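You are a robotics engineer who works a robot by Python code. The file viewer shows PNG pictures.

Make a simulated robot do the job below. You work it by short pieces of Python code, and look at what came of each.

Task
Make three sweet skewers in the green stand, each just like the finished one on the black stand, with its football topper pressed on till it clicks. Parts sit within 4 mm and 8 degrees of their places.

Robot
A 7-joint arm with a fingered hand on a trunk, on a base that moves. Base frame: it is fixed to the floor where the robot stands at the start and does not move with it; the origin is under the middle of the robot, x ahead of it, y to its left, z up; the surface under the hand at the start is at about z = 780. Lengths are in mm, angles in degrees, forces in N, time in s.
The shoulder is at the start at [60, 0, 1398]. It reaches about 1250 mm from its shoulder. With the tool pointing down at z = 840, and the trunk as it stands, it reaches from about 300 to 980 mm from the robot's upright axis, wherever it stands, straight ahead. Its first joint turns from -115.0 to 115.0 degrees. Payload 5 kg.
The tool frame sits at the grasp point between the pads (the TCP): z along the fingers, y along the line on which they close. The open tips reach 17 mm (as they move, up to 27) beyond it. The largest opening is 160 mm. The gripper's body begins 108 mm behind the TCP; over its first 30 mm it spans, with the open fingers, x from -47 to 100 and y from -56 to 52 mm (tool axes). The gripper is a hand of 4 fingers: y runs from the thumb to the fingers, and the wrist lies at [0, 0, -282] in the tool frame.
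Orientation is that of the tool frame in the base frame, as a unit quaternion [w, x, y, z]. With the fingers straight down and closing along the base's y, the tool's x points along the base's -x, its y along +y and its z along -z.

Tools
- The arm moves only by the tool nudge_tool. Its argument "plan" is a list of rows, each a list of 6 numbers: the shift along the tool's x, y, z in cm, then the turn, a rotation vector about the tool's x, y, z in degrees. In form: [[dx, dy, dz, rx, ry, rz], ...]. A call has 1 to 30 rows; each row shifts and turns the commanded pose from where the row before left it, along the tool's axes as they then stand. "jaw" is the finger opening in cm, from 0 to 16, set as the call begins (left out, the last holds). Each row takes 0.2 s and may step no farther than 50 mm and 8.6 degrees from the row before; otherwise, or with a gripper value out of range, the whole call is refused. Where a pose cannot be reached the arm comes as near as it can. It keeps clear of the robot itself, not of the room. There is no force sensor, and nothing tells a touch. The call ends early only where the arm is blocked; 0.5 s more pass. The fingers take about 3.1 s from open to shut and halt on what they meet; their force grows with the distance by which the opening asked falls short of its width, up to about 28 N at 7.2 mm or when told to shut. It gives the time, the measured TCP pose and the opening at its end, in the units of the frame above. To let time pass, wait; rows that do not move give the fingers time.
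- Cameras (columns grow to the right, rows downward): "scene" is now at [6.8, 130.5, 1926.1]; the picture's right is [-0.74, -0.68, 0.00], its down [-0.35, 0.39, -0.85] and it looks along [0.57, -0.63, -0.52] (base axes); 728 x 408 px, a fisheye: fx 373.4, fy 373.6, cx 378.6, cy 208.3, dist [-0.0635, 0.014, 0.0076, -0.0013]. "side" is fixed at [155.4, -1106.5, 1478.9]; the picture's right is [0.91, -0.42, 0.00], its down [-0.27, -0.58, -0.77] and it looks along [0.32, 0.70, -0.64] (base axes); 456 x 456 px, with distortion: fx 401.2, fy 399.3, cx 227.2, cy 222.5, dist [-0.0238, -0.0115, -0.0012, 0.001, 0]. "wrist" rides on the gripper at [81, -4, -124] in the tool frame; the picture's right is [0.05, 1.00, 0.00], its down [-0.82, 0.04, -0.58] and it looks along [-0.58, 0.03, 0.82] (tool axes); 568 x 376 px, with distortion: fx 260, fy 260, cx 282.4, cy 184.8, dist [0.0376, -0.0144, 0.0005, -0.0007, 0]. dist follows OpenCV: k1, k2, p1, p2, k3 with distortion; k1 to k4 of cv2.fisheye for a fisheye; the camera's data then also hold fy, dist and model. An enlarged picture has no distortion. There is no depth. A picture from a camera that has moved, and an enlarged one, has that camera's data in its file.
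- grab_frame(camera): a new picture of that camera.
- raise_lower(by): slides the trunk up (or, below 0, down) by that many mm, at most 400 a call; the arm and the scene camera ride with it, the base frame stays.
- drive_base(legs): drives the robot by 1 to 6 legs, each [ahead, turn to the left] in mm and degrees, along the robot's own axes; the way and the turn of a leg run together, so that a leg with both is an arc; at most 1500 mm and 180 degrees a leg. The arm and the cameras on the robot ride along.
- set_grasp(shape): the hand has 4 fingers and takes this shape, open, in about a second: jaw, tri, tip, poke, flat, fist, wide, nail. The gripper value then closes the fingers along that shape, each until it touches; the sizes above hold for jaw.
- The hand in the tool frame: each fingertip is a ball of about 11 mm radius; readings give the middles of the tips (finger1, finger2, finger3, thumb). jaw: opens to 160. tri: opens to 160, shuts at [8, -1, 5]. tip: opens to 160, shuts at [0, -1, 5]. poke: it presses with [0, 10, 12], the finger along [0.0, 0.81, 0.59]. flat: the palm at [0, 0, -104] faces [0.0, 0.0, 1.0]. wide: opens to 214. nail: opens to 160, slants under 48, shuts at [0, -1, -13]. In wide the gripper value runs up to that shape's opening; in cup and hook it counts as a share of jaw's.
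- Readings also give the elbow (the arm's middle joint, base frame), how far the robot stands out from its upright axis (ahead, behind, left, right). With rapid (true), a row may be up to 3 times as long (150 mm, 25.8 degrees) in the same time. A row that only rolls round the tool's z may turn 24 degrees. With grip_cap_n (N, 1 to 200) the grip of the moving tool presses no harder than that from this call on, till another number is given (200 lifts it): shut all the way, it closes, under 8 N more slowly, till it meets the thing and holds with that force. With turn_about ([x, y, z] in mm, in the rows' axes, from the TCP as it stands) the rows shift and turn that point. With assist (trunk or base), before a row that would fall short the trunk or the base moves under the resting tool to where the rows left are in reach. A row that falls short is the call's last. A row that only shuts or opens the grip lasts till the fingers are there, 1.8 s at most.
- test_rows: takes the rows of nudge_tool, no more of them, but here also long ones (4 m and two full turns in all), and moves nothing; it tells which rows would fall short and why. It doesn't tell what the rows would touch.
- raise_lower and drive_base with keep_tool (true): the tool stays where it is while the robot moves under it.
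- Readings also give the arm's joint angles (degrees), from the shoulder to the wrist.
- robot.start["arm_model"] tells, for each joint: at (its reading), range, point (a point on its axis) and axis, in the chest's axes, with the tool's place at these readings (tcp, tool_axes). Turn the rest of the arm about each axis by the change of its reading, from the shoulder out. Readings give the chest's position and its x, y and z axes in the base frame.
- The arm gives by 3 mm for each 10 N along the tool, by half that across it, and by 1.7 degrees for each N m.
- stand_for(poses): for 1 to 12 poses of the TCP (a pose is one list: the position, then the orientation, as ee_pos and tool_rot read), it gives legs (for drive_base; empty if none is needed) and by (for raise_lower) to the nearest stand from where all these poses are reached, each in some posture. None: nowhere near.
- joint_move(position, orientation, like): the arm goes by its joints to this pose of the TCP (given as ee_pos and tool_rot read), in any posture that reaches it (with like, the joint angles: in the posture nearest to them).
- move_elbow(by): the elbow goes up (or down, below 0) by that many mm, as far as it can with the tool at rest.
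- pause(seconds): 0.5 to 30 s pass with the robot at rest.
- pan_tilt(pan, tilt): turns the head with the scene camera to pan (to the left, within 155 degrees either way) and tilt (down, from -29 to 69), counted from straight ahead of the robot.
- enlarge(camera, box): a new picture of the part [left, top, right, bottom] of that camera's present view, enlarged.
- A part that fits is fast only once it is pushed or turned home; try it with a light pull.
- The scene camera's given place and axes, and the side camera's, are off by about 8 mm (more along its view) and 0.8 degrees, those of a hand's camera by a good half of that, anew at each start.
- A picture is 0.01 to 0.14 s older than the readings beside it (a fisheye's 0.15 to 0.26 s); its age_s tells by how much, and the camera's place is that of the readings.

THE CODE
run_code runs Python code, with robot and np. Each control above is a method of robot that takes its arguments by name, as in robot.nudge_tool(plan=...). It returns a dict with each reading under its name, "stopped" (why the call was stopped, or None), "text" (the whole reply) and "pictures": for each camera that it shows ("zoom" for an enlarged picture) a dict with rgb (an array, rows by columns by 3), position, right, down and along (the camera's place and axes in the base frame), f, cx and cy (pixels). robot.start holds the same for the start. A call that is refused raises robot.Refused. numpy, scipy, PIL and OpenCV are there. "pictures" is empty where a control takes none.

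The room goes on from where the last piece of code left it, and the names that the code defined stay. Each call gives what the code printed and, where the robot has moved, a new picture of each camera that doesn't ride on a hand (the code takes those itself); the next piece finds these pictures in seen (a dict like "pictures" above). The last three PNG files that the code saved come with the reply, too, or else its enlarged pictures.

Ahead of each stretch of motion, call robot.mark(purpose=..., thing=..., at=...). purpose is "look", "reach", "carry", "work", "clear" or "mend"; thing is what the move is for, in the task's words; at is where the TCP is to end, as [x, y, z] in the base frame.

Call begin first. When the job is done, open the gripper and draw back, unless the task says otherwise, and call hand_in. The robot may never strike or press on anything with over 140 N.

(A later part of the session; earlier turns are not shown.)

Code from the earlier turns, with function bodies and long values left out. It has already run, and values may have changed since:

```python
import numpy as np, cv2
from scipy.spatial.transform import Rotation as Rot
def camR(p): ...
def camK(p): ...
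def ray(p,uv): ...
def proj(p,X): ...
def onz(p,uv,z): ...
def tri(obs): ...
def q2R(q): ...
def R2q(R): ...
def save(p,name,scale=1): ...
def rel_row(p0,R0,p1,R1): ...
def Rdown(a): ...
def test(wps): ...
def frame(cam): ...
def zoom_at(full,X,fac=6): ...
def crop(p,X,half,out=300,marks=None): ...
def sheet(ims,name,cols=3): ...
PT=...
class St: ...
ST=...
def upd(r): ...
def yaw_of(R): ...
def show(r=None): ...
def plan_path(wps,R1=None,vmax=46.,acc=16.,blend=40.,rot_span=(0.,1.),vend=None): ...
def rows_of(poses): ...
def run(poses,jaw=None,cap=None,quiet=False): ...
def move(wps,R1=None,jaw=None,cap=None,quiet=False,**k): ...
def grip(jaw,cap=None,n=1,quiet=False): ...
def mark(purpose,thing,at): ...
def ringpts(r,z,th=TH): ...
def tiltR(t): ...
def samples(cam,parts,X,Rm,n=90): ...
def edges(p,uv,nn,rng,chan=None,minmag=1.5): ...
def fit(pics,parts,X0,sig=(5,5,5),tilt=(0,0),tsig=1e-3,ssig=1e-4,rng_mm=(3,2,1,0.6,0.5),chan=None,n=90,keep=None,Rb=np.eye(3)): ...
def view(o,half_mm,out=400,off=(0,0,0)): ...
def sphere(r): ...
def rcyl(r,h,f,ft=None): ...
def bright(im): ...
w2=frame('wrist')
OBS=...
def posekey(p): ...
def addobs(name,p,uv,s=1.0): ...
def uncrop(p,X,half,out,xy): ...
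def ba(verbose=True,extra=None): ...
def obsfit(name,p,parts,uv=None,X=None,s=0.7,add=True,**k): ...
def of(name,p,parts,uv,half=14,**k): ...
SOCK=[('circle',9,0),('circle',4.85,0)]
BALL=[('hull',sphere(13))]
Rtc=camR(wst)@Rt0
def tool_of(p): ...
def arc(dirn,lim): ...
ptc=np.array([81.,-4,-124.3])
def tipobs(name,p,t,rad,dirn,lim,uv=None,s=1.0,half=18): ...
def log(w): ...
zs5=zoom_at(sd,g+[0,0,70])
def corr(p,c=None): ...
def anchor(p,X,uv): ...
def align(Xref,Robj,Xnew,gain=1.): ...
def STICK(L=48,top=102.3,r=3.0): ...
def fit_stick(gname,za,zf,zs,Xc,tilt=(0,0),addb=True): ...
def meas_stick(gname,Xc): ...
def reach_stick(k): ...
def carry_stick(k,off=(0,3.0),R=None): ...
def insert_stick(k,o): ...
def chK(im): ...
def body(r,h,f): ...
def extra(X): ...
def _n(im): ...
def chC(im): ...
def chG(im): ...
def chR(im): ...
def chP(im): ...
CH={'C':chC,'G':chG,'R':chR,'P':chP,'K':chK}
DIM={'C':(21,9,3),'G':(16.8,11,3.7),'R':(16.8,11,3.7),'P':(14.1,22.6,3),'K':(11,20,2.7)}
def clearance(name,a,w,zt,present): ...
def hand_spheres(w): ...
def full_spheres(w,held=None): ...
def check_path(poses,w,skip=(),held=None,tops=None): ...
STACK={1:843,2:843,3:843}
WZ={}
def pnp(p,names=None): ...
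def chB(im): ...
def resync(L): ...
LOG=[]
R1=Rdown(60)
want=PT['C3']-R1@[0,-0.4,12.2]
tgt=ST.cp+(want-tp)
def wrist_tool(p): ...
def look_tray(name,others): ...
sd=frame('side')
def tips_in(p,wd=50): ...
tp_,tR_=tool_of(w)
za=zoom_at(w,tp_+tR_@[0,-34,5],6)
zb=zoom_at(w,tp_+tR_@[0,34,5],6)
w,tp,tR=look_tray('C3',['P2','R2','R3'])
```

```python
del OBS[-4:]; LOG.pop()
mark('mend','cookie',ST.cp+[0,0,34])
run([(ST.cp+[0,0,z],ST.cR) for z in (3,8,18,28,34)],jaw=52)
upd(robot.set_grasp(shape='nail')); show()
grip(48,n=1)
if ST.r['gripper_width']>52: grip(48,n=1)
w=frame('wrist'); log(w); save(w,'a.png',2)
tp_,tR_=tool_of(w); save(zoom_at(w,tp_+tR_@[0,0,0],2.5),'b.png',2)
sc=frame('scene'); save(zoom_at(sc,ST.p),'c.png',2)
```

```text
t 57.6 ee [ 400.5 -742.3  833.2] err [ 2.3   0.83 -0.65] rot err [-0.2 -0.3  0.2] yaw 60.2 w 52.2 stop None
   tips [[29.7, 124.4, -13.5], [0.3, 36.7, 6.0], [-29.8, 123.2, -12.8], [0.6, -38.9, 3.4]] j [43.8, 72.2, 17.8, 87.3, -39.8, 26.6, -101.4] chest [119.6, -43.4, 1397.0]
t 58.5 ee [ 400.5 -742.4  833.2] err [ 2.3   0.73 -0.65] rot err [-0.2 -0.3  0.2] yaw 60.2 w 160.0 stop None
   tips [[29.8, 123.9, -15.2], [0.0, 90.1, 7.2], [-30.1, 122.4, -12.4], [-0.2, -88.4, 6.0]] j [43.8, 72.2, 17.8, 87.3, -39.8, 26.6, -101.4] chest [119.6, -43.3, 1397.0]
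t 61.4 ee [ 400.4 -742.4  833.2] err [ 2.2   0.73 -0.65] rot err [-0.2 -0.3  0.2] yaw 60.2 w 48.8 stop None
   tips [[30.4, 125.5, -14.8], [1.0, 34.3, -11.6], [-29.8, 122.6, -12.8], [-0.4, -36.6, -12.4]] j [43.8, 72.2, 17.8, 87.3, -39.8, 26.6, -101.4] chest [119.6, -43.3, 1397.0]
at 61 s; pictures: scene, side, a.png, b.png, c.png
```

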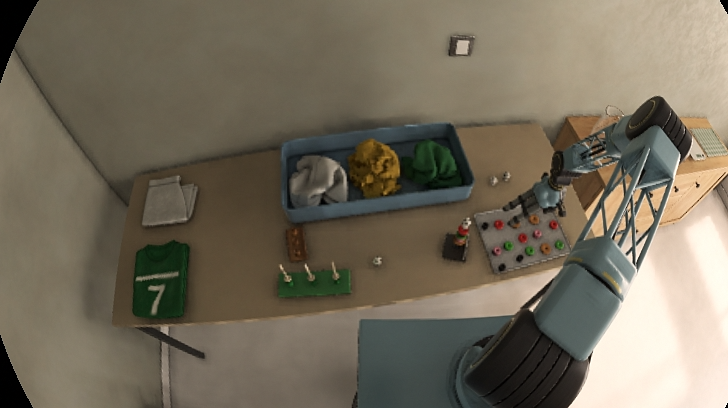

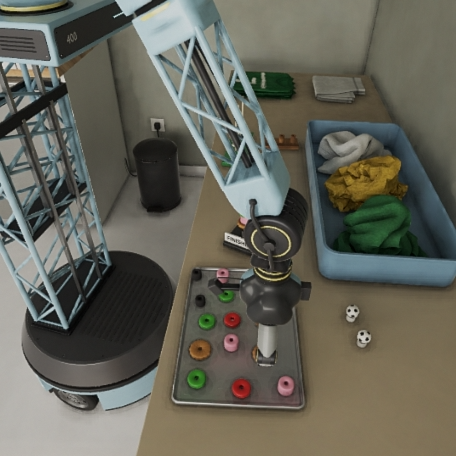

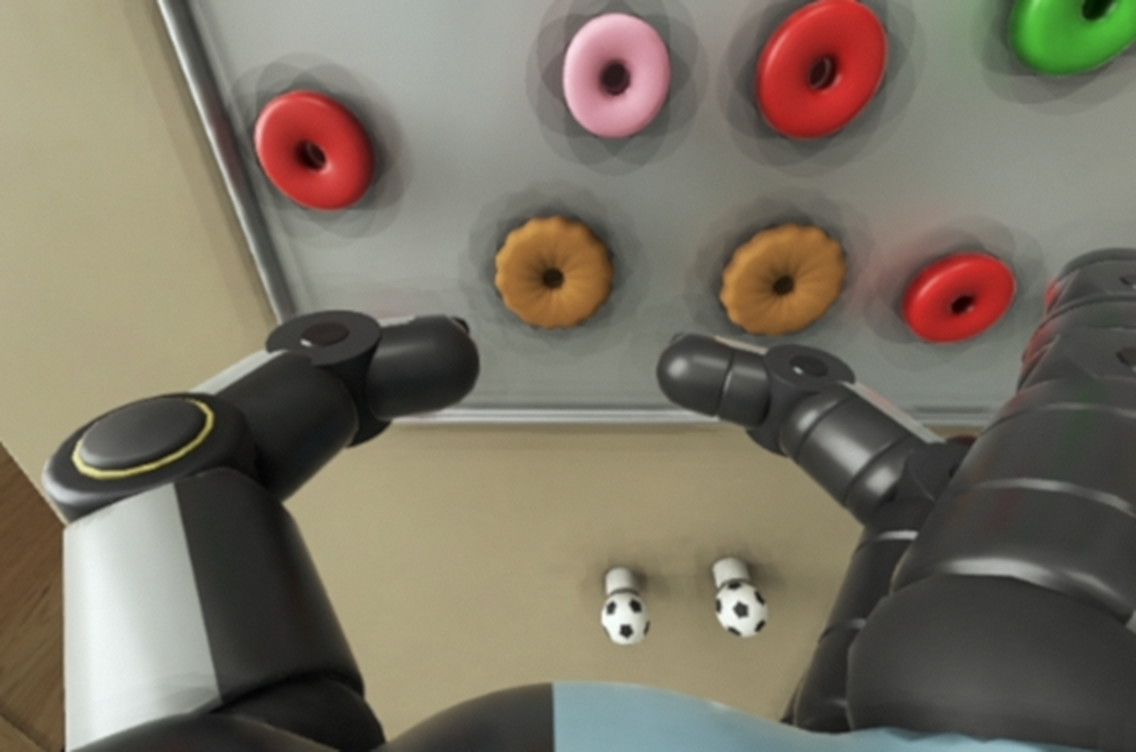

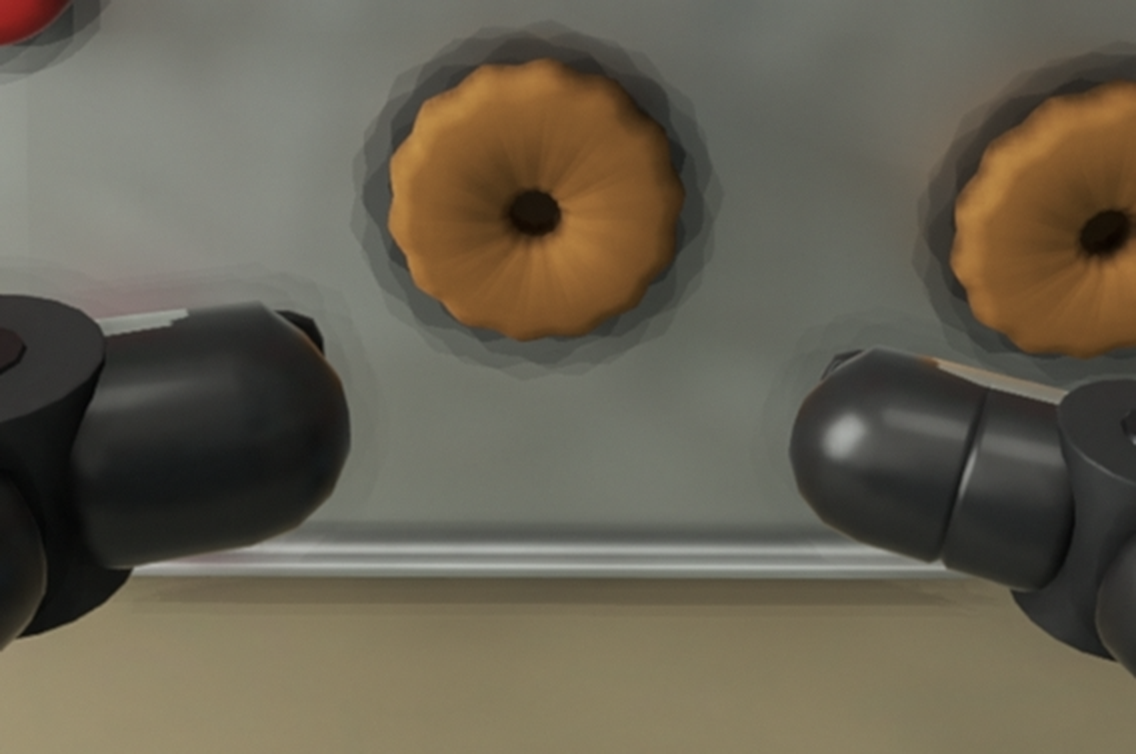

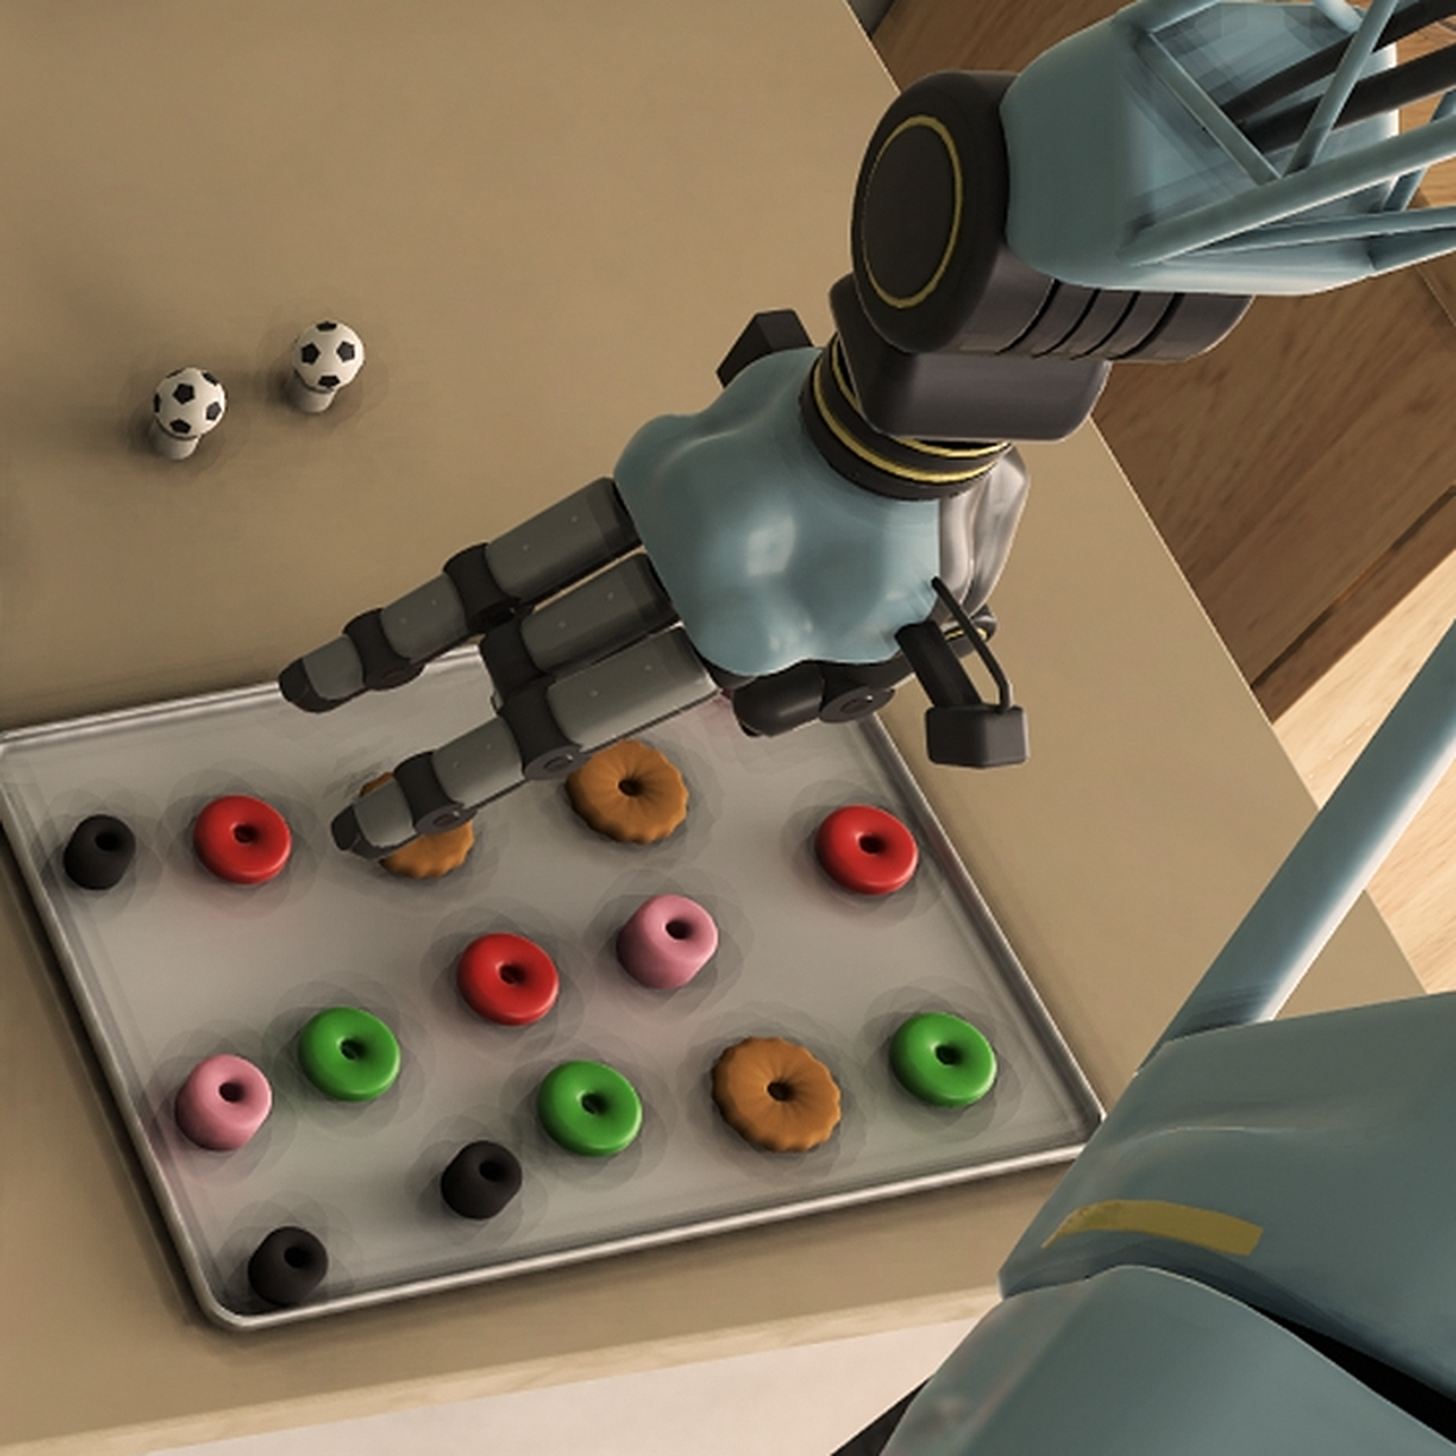

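```python
tp_,tR_=tool_of(w); zb=zoom_at(w,tp_+tR_@[0,0,0],2.5)
def in_tool(p,uv,x):
    tp,tR=tool_of(p); c=corr(p); d=tR.T@ray(c,uv); o=tR.T@(c['position']-tp); return o+d*(x-o[0])/d[0]
print('thumb nail corner',[in_tool(zb,(315/2,318/2),x) for x in (5,7,9)])
print('finger nail corner',[in_tool(zb,(835/2,356/2),x) for x in (4,6,8)])
print('thumb DIP',in_tool(w,(325/2,333/2),15),'PIP',in_tool(w,(140/2,435/2),18))
print('finger DIP',in_tool(w,(806/2,366/2),13),'PIP',in_tool(w,(945/2,465/2),14))
print('tip shape 22: thumb DIP',in_tool(w2,(395/2,328/2),15),'finger DIP',in_tool(w2,(738/2,341/2),13))
zc=zoom_at(sc,ST.p)
sheet([crop(zc,tp_+tR_@[0,-45,-15],50,700),crop(zc,tp_+tR_@[30,115,-15],50,700)],'a.png',2)
sheet([zoom_at(w,tp_+tR_@[0,-36,-8],6)['rgb'],zoom_at(w,tp_+tR_@[0,36,-8],6)['rgb']],'b.png',2)
sheet([crop(zs5,PT['g1']+[0,0,100],60,900)],'c.png')
```

```text
thumb nail corner [array([  5.  , -29.56,   2.13]), array([  7.  , -28.89,  -1.33]), array([  9.  , -28.21,  -4.79])]
finger nail corner [array([ 4.  , 30.62,  0.65]), array([ 6.  , 29.71, -2.73]), array([ 8. , 28.8, -6.1])]
thumb DIP [ 15.   -57.17 -24.34] PIP [ 18.   -71.64 -63.36]
finger DIP [ 13.    55.91 -26.12] PIP [ 14.    68.89 -58.61]
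tip shape 22: thumb DIP [ 15.   -42.17 -20.65] finger DIP [ 13.    42.47 -16.04]
at 61 s; pictures: a.png, b.png, c.png
```

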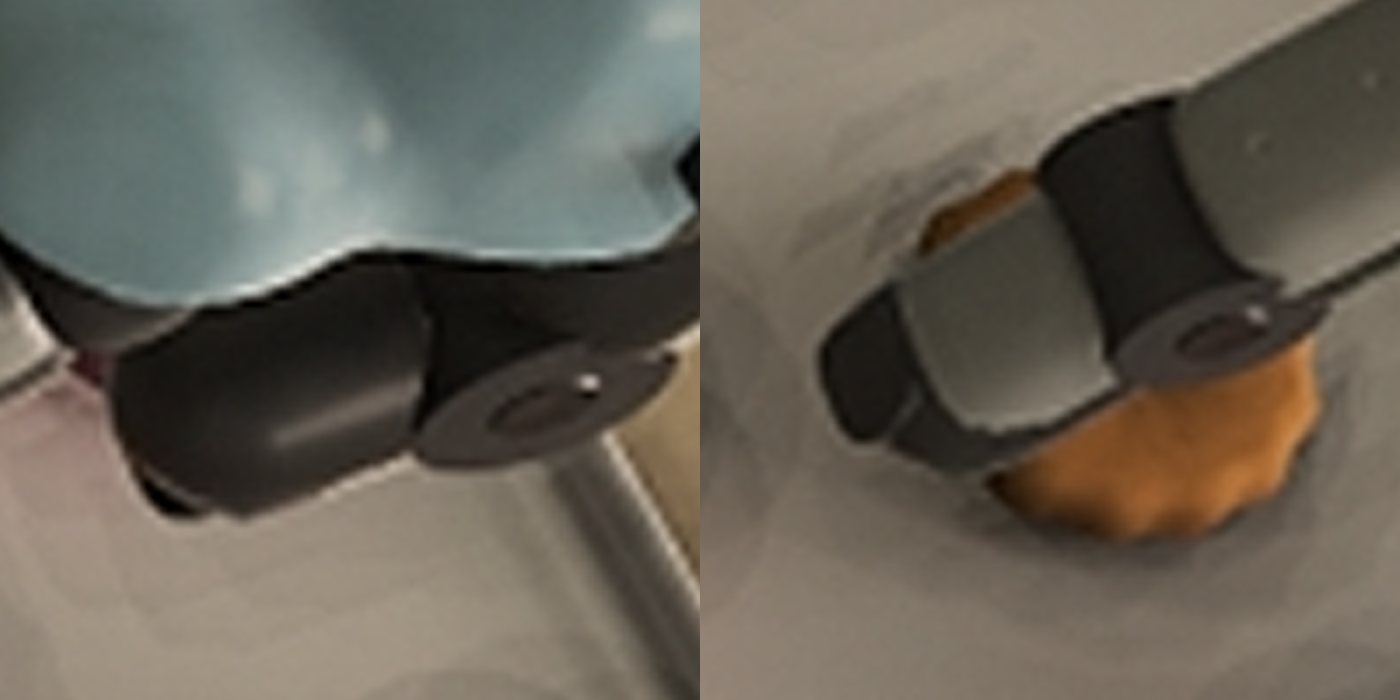

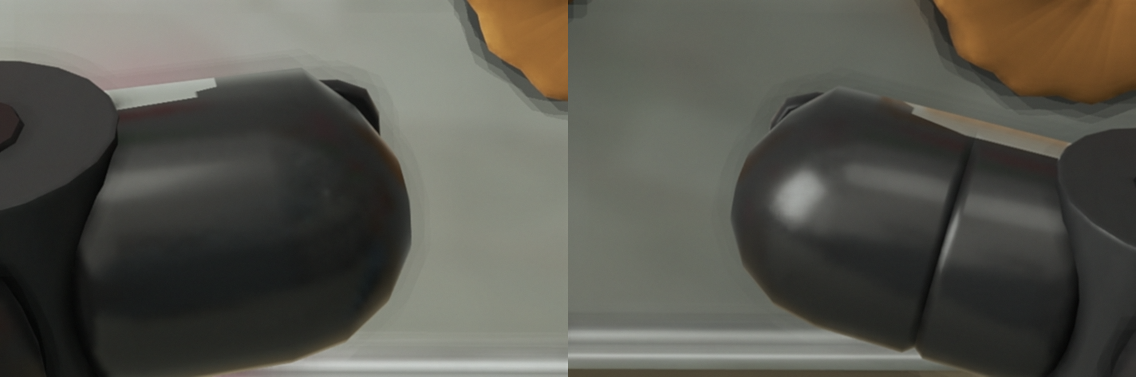

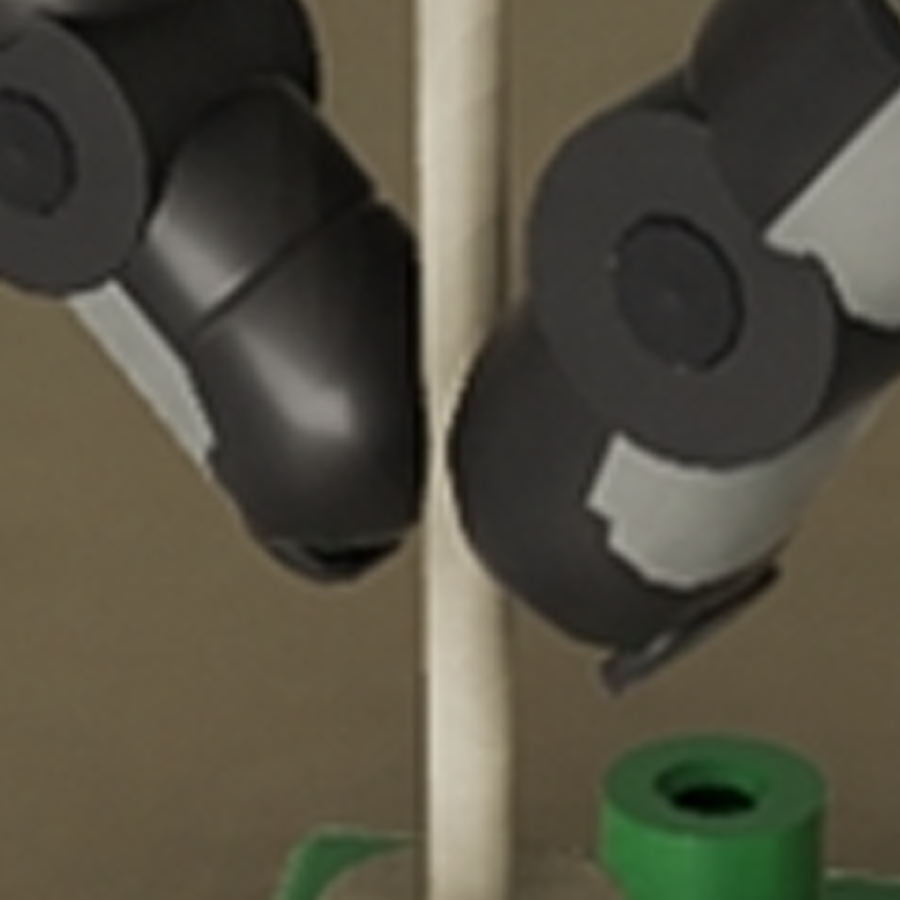

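```python
def rename_obs(name):
    """the sweet has been touched: keep its old sightings under another name"""
    k=0
    while name+'_%d'%k in PT: k+=1
    new=name+'_%d'%k; PT[new]=PT[name].copy()
    OBS[:]=[((new,)+o[1:]) if o[0]==name else o for o in OBS]
rename_obs('C3')
def locate(w,name,others,add=True):
    ims=[]
    for k in others:
        z=zoom_at(w,PT[k],4); o=obsfit(k,z,body(*DIM[k[0]]),chan=CH[k[0]],rng_mm=(3,2,1,.6),s=1.2); ims+=view(o,30,380)
    tp,tR=pnp(w)
    z=zoom_at(w,PT[name],3.2); o=obsfit(name,z,body(*DIM[name[0]]),chan=CH[name[0]],rng_mm=(5,3,2,1,.6),add=False); ims+=view(o,30,380)
    t0,R0=tool_of(w); c=corr(z); d=tR@R0.T@ray(c,proj(c,o.X)); o0=tp+tR@R0.T@(c['position']-t0)
    X=o0+d*(PT[name][2]-o0[2])/d[2]
    print('true-cmd',tp-ST.cp,'rot',np.degrees(Rot.from_matrix(tR@ST.cR.T).as_rotvec()),name,X,'moved',X-PT[name],'in tool',tR.T@(X-tp),'scale %.3f'%o.scale)
    save(z,'a.png',2); sheet(ims,'b.png',4)
    return tp,tR,X
tp,tR,X=locate(w,'C3',['P2','R2','R3','C1','R1']); PT['C3']=X
want=np.r_[(X-ST.cR@[0,-0.3,0])[:2],785.0]; tgt=ST.cp+(want-tp)
mark('reach','cookie',tgt)
move([np.r_[tgt[:2],tgt[2]+25],tgt],blend=15,vmax=14,acc=6,vend=3)
w=frame('wrist'); log(w)
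tp,tR,X=locate(w,'C3',['P2','R2','R3'])
sc=frame('scene'); save(zoom_at(sc,ST.p),'c.png',2)
```

```text
true-cmd [ 0.67 -0.62  0.12] rot [-0.15 -0.35  0.24] C3 [ 396.22 -748.07  788.95] moved [-1.62 -3.55  0.  ] in tool [ 0.45 -5.1  45.02] scale 1.000
t 63.1 ee [ 396.7 -747.3  784.5] err [ 1.   -0.11 -0.38] rot err [-0.2 -0.3  0.2] yaw 60.2 w 48.8 stop None
   tips [[30.4, 125.5, -14.8], [1.0, 34.3, -11.6], [-29.8, 123.8, -15.2], [-0.3, -37.2, -13.9]] j [43.3, 77.4, 16.9, 82.9, -40.3, 25.6, -101.9] chest [119.6, -43.4, 1397.0]
true-cmd [ 0.77 -0.52 -0.37] rot [-0.09 -0.25  0.22] C3 [ 396.06 -747.99  788.95] moved [-0.16  0.08  0.  ] in tool [ 0.19 -0.44 -4.44] scale 0.994
at 63 s; pictures: scene, side, a.png, b.png, c.png
```

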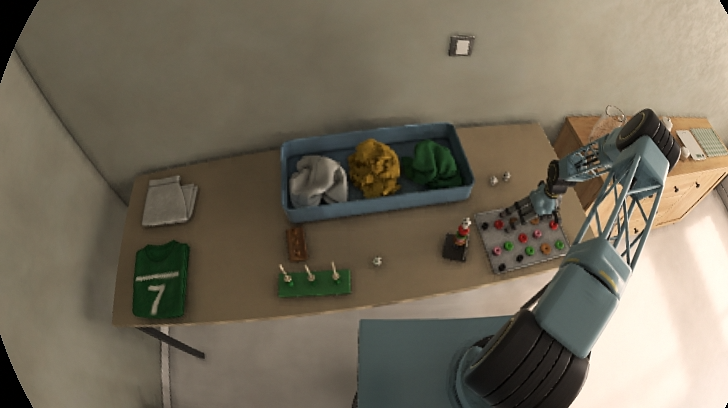

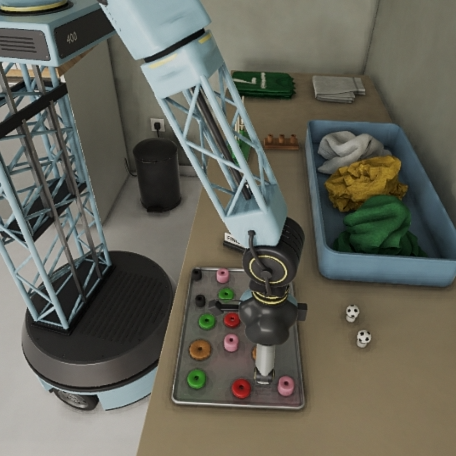

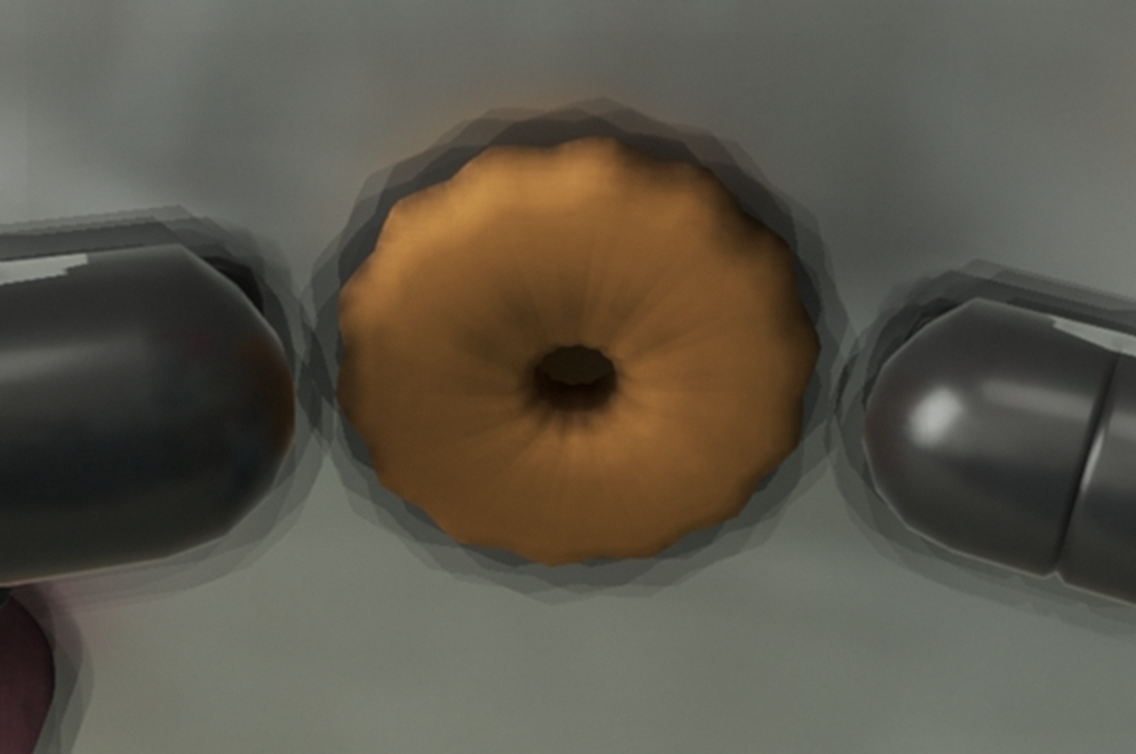

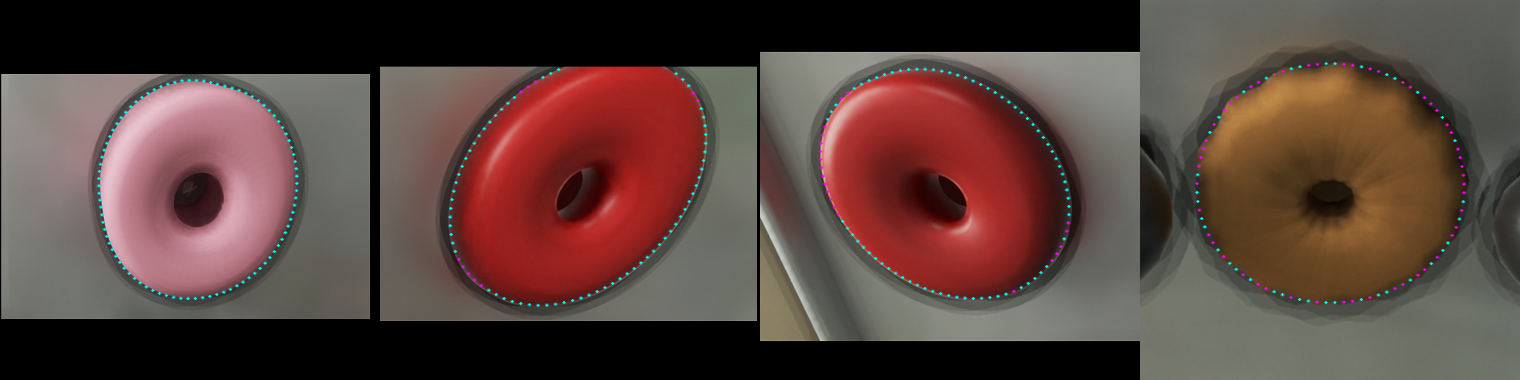

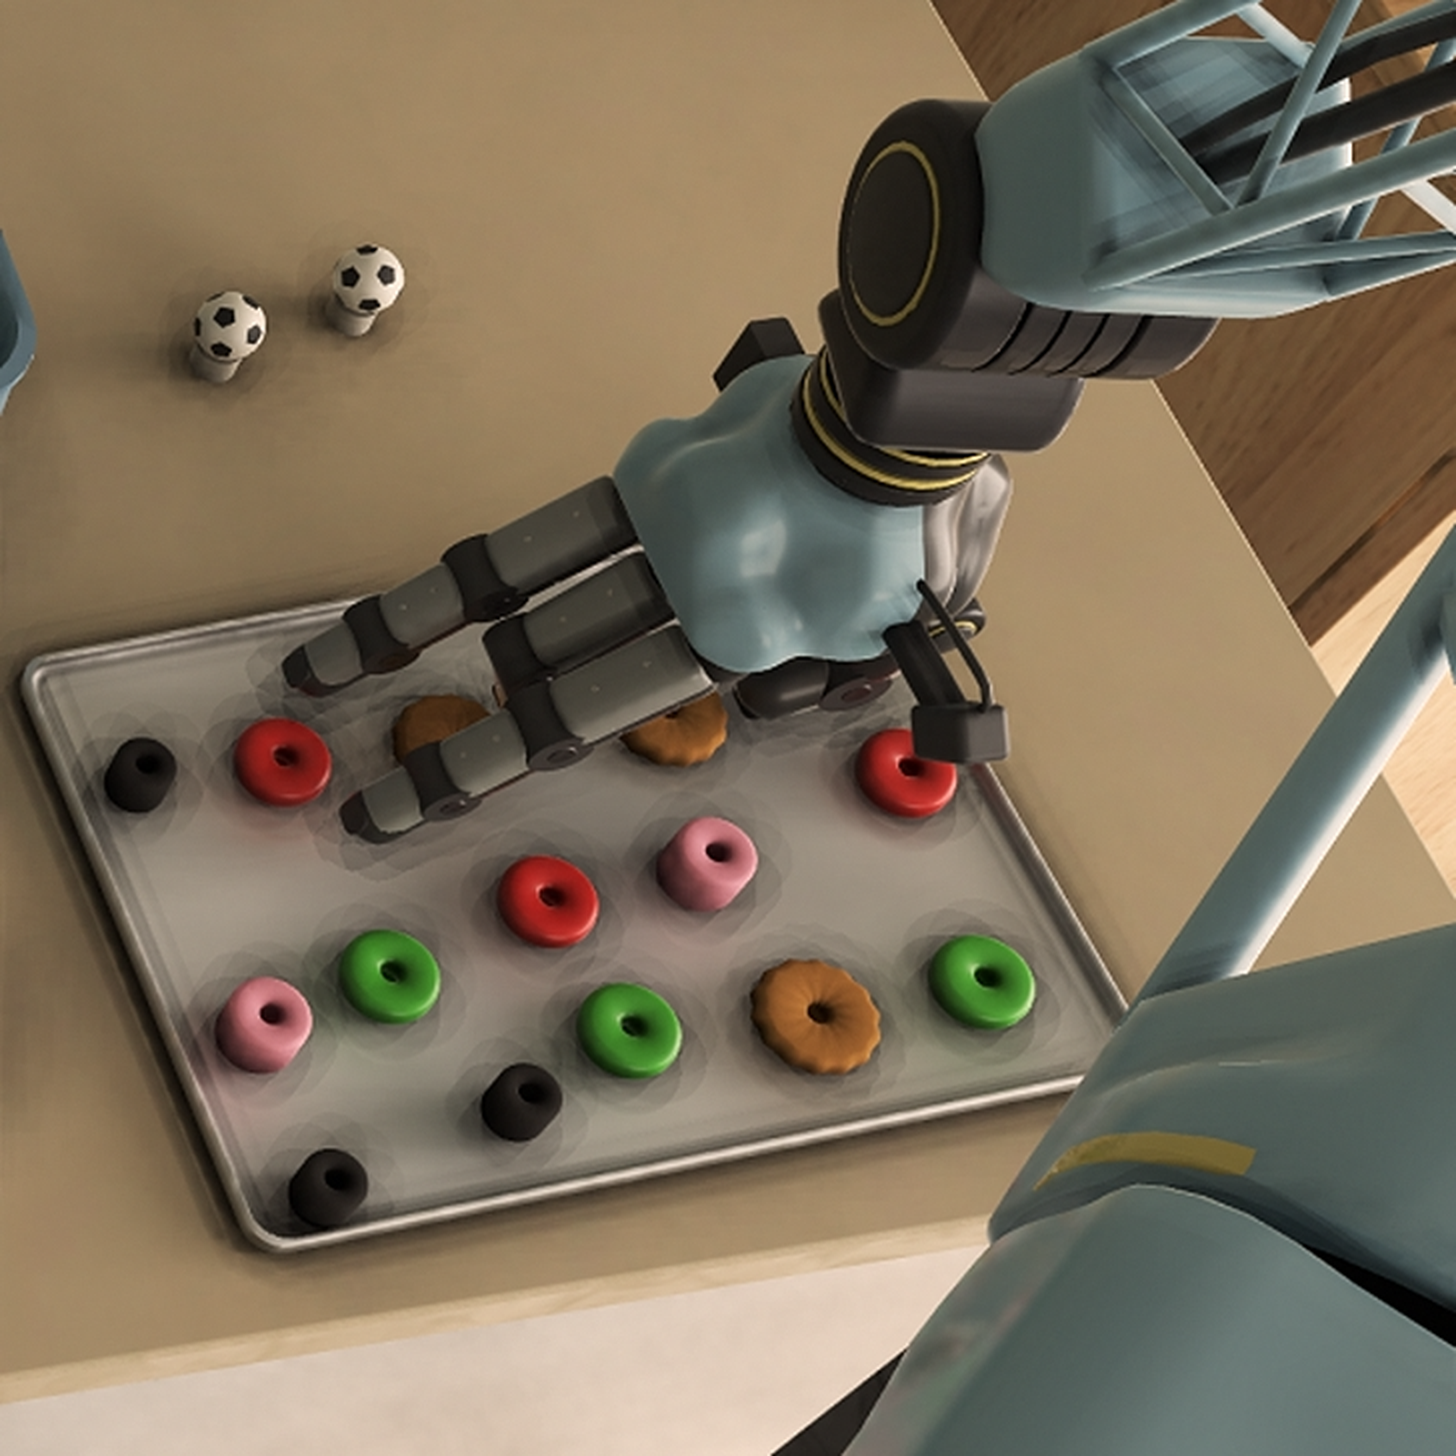

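```python
run([(ST.cp-[0,0,1.0],ST.cR)],jaw=0,cap=5)
grip(0,cap=5)
w=frame('wrist')
tp,tR,X=locate(w,'C3',['P2','R2','R3'])
```

```text
t 64.6 ee [ 396.3 -746.8  785. ] err [0.6  0.39 1.12] rot err [ 0.02 -0.36  0.2 ] yaw 60.2 w 31.7 stop None
   tips [[30.1, 115.9, -7.7], [-0.1, 25.8, -12.4], [-29.4, 116.7, -7.7], [0.2, -29.7, -14.8]] j [43.5, 77.4, 17.2, 82.8, -40.2, 25.8, -102.1] chest [119.5, -43.0, 1397.1]
t 65.3 ee [ 398.4 -746.4  787. ] err [2.7  0.79 3.12] rot err [ 0.71 -0.9   0.34] yaw 60.3 w 30.1 stop None
   tips [[30.0, 110.7, -4.8], [-0.1, 25.8, -12.4], [-30.1, 111.2, -4.2], [0.2, -29.7, -14.8]] j [44.3, 77.7, 18.2, 82.5, -39.9, 26.7, -103.2] chest [119.4, -41.8, 1397.1]
true-cmd [2.78 0.67 2.26] rot [ 0.78 -0.87  0.43] C3 [ 397.61 -747.36  788.95] moved [1.39 0.71 0.  ] in tool [ 0.33 -1.1  -2.83] scale 0.996
at 65 s; pictures: scene, side, a.png, b.png
```

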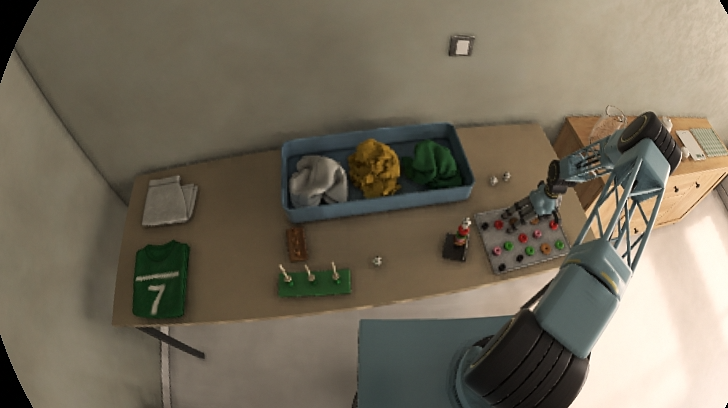

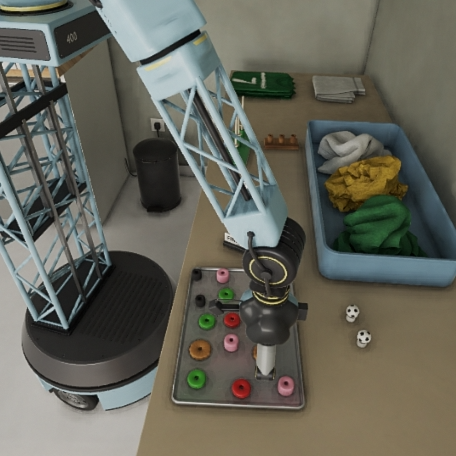

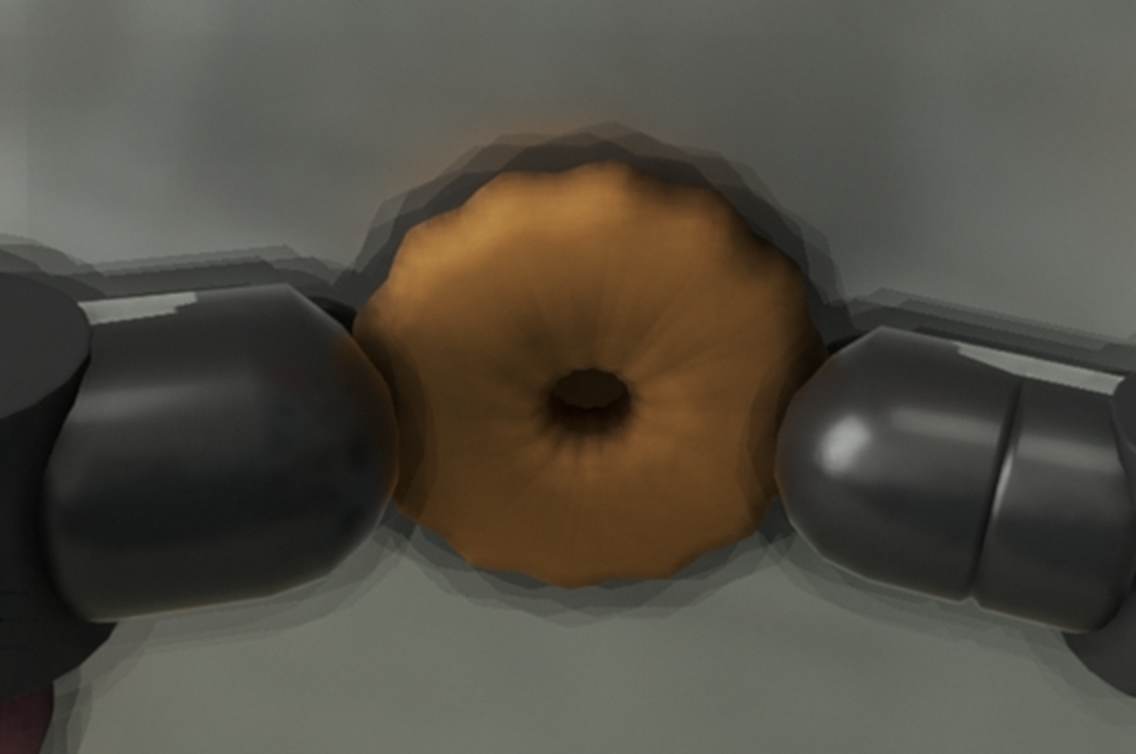

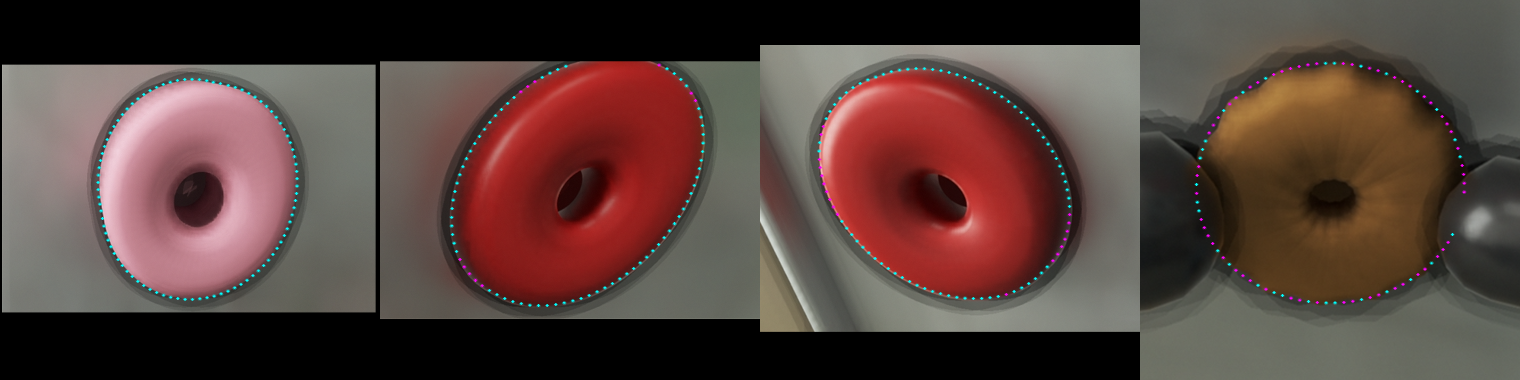

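```python
del OBS[-3:]
mark('carry','cookie',ST.cp+[0,0,32])
run([(ST.cp+[0,0,z],ST.cR) for z in (8,16,24,32)])
w=frame('wrist'); log(w); tp_,tR_=tool_of(w)
z=zoom_at(w,tp_+tR_@[0,0,-4],3.2); save(z,'a.png',2)
o=fit([z],body(*DIM['C']),tp_+tR_@[0,-1,-3],sig=(5,5,5),tsig=5,chan=chC,n=200); print(tR_.T@(o.X-tp_),o.tilt,o.stat)
sd=frame('side'); sc=frame('scene'); save(zoom_at(sc,ST.p),'c.png',2)
```

```text
t 66.6 ee [ 396.9 -748.2  816. ] err [ 1.2  -1.01  0.12] rot err [-0.03 -0.11  0.23] yaw 60.2 w 30.1 stop None
   tips [[30.0, 99.8, 2.1], [-0.1, 25.8, -12.4], [-30.9, 100.5, 2.2], [0.2, -29.7, -14.8]] j [43.7, 74.2, 17.5, 85.2, -39.9, 26.8, -101.9] chest [119.5, -42.3, 1397.0]
[-1.1  -0.99 -0.22] [-0.54  1.49] [(58, 200, 0.59)]
at 67 s; pictures: scene, side, a.png, c.png
```

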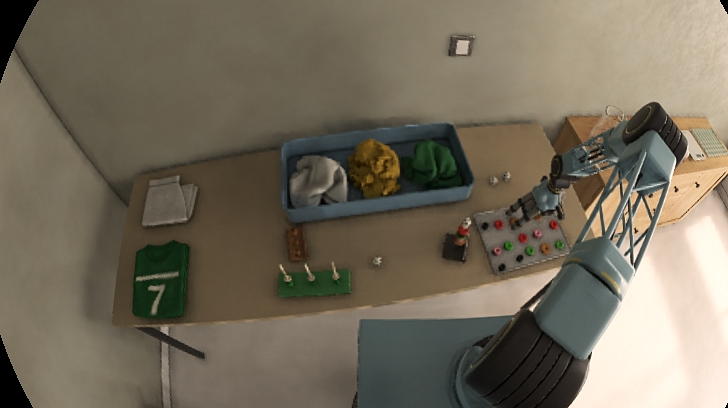

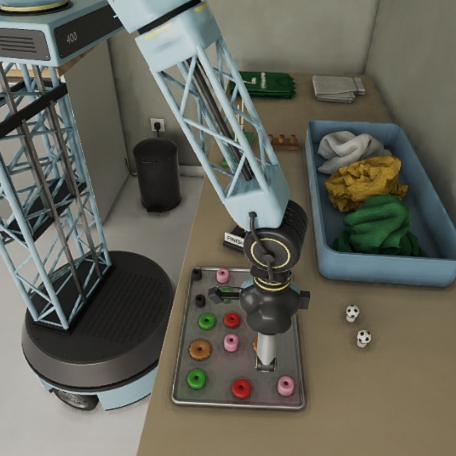

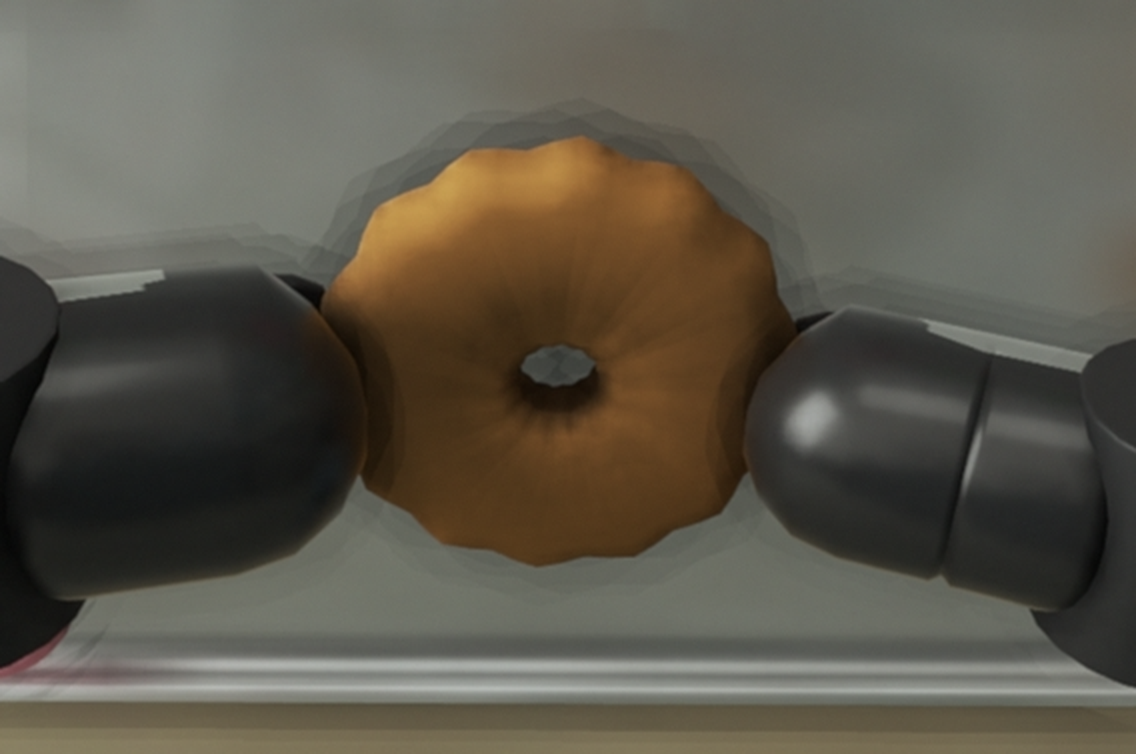

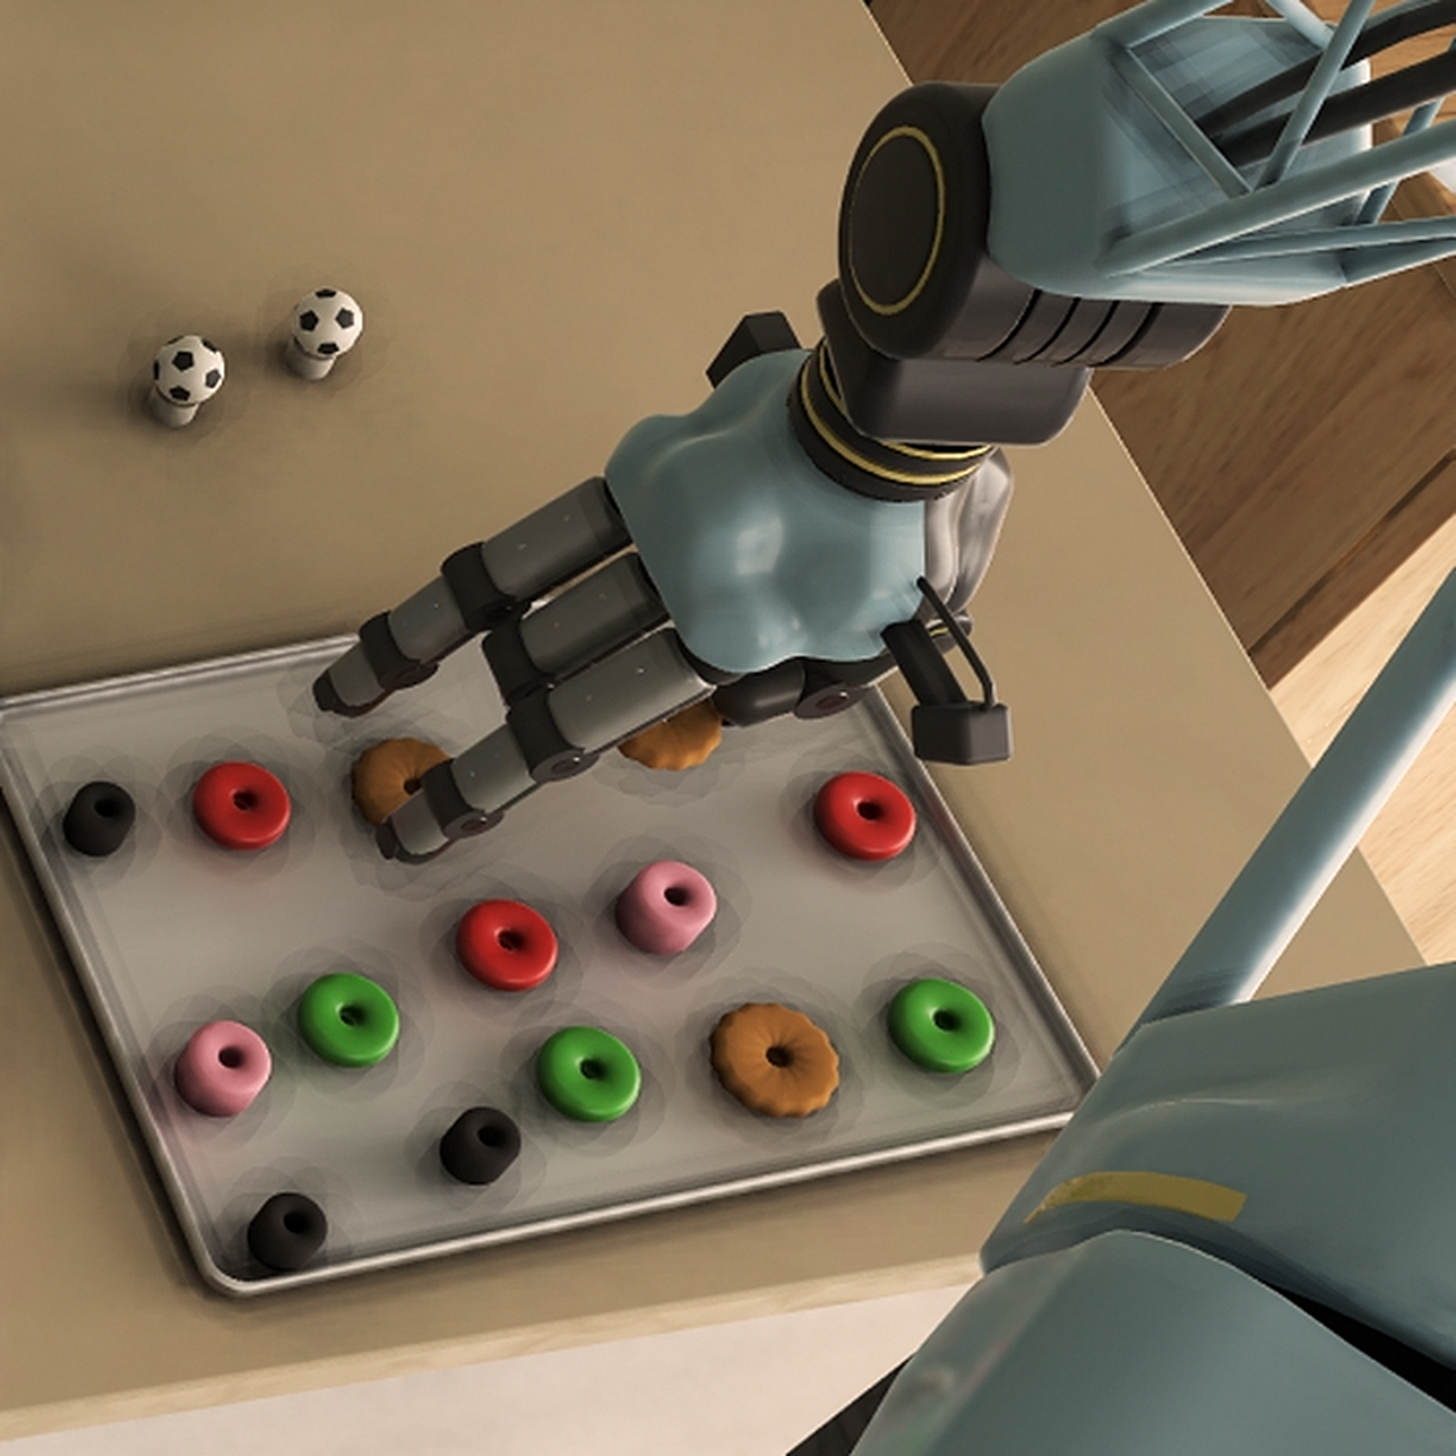

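```python
def stick_parts(level=None,zmin=None):
    # origin at the pivot, 13.7 mm under the socket's top; collar top at +35.6, tip at +137.9
    parts=[('hull',[(1.6,137.9),(3,134.9),(3,35.6)],((35.6 if zmin is None else zmin)+3,200))]
    if zmin is None: parts.append(('hull',[(11,35.6),(11,32.6)]))
    return parts
def pivot(k): return PT['g%d'%k]-[0,0,13.7]
def scene_anchor(sc):
    if 'h1' not in PT:
        z=zoom_at(sc,PT['B1']); o=obsfit('B1',z,BALL,chan=chB,add=False,rng_mm=(3,2,1,.6)); print('B1 anchor',anchor(z,PT['B1'],proj(corr(z),o.X)),o.stat)
        z=zoom_at(sc,PT['c1']); o=fit([z],SOCK,np.r_[PT['c1'][:2],821.5],sig=(3,3,.01),rng_mm=(2,1,.6,.4)); PT['h1']=o.X; print('h1',o.X,o.stat)
    else:
        z=zoom_at(sc,PT['h1']); o=fit([z],SOCK,PT['h1'],sig=(3,3,.01),rng_mm=(3,2,1,.6,.4)); s=anchor(z,PT['h1'],proj(corr(z),o.X)); 
        if o.stat[0][0]<110 or np.linalg.norm(s)>2.5: print('scene anchor?',s,o.stat)
TILT={k:np.zeros(2) for k in (1,2,3)}; TIP={}
def sticks_from_scene(sc,ks=(1,2,3)):
    scene_anchor(sc); z=zoom_at(sc,PT['g2']+[0,0,60]); ST.zc=z; ims=[]
    for k in ks:
        zmin=None if STACK[k]<844 else STACK[k]-pivot(k)[2]+4
        best=None
        for t0 in [TILT[k]]+[np.array(t) for t in ((0,0),(1.5,0),(-1.5,0),(0,1.5),(0,-1.5))]:
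            o=fit([z],stick_parts(zmin=zmin),pivot(k),sig=(.15,.15,.05),tilt=t0,tsig=3,chan=bright,n=160,rng_mm=(2.5,1.5,1,.6))
            if best is None or o.stat[0][0]>best.stat[0][0]: best=o
        o=best; TILT[k]=o.tilt; TIP[k]=o.X+o.R@[0,0,137.9]; print('stick',k,'tilt',o.tilt,'tip',TIP[k],o.stat); ims+=view(o,45,400,(0,0,90))
    return ims
sheet(sticks_from_scene(sc),'a.png')
```

```text
B1 anchor [-0.16  0.98 -0.34] [(58, 90, 0.54)]
h1 [814.42 -14.06 821.5 ] [(147, 180, 0.35)]
stick 1 tilt [-0.34  0.26] tip [657.06 -60.71 944.87] [(254, 301, 0.28)]
stick 2 tilt [-1.52  1.58] tip [695.85   4.62 944.81] [(290, 302, 0.28)]
stick 3 tilt [-1.42  0.16] tip [738.64  63.08 944.9 ] [(293, 302, 0.31)]
at 67 s; pictures: a.png
```

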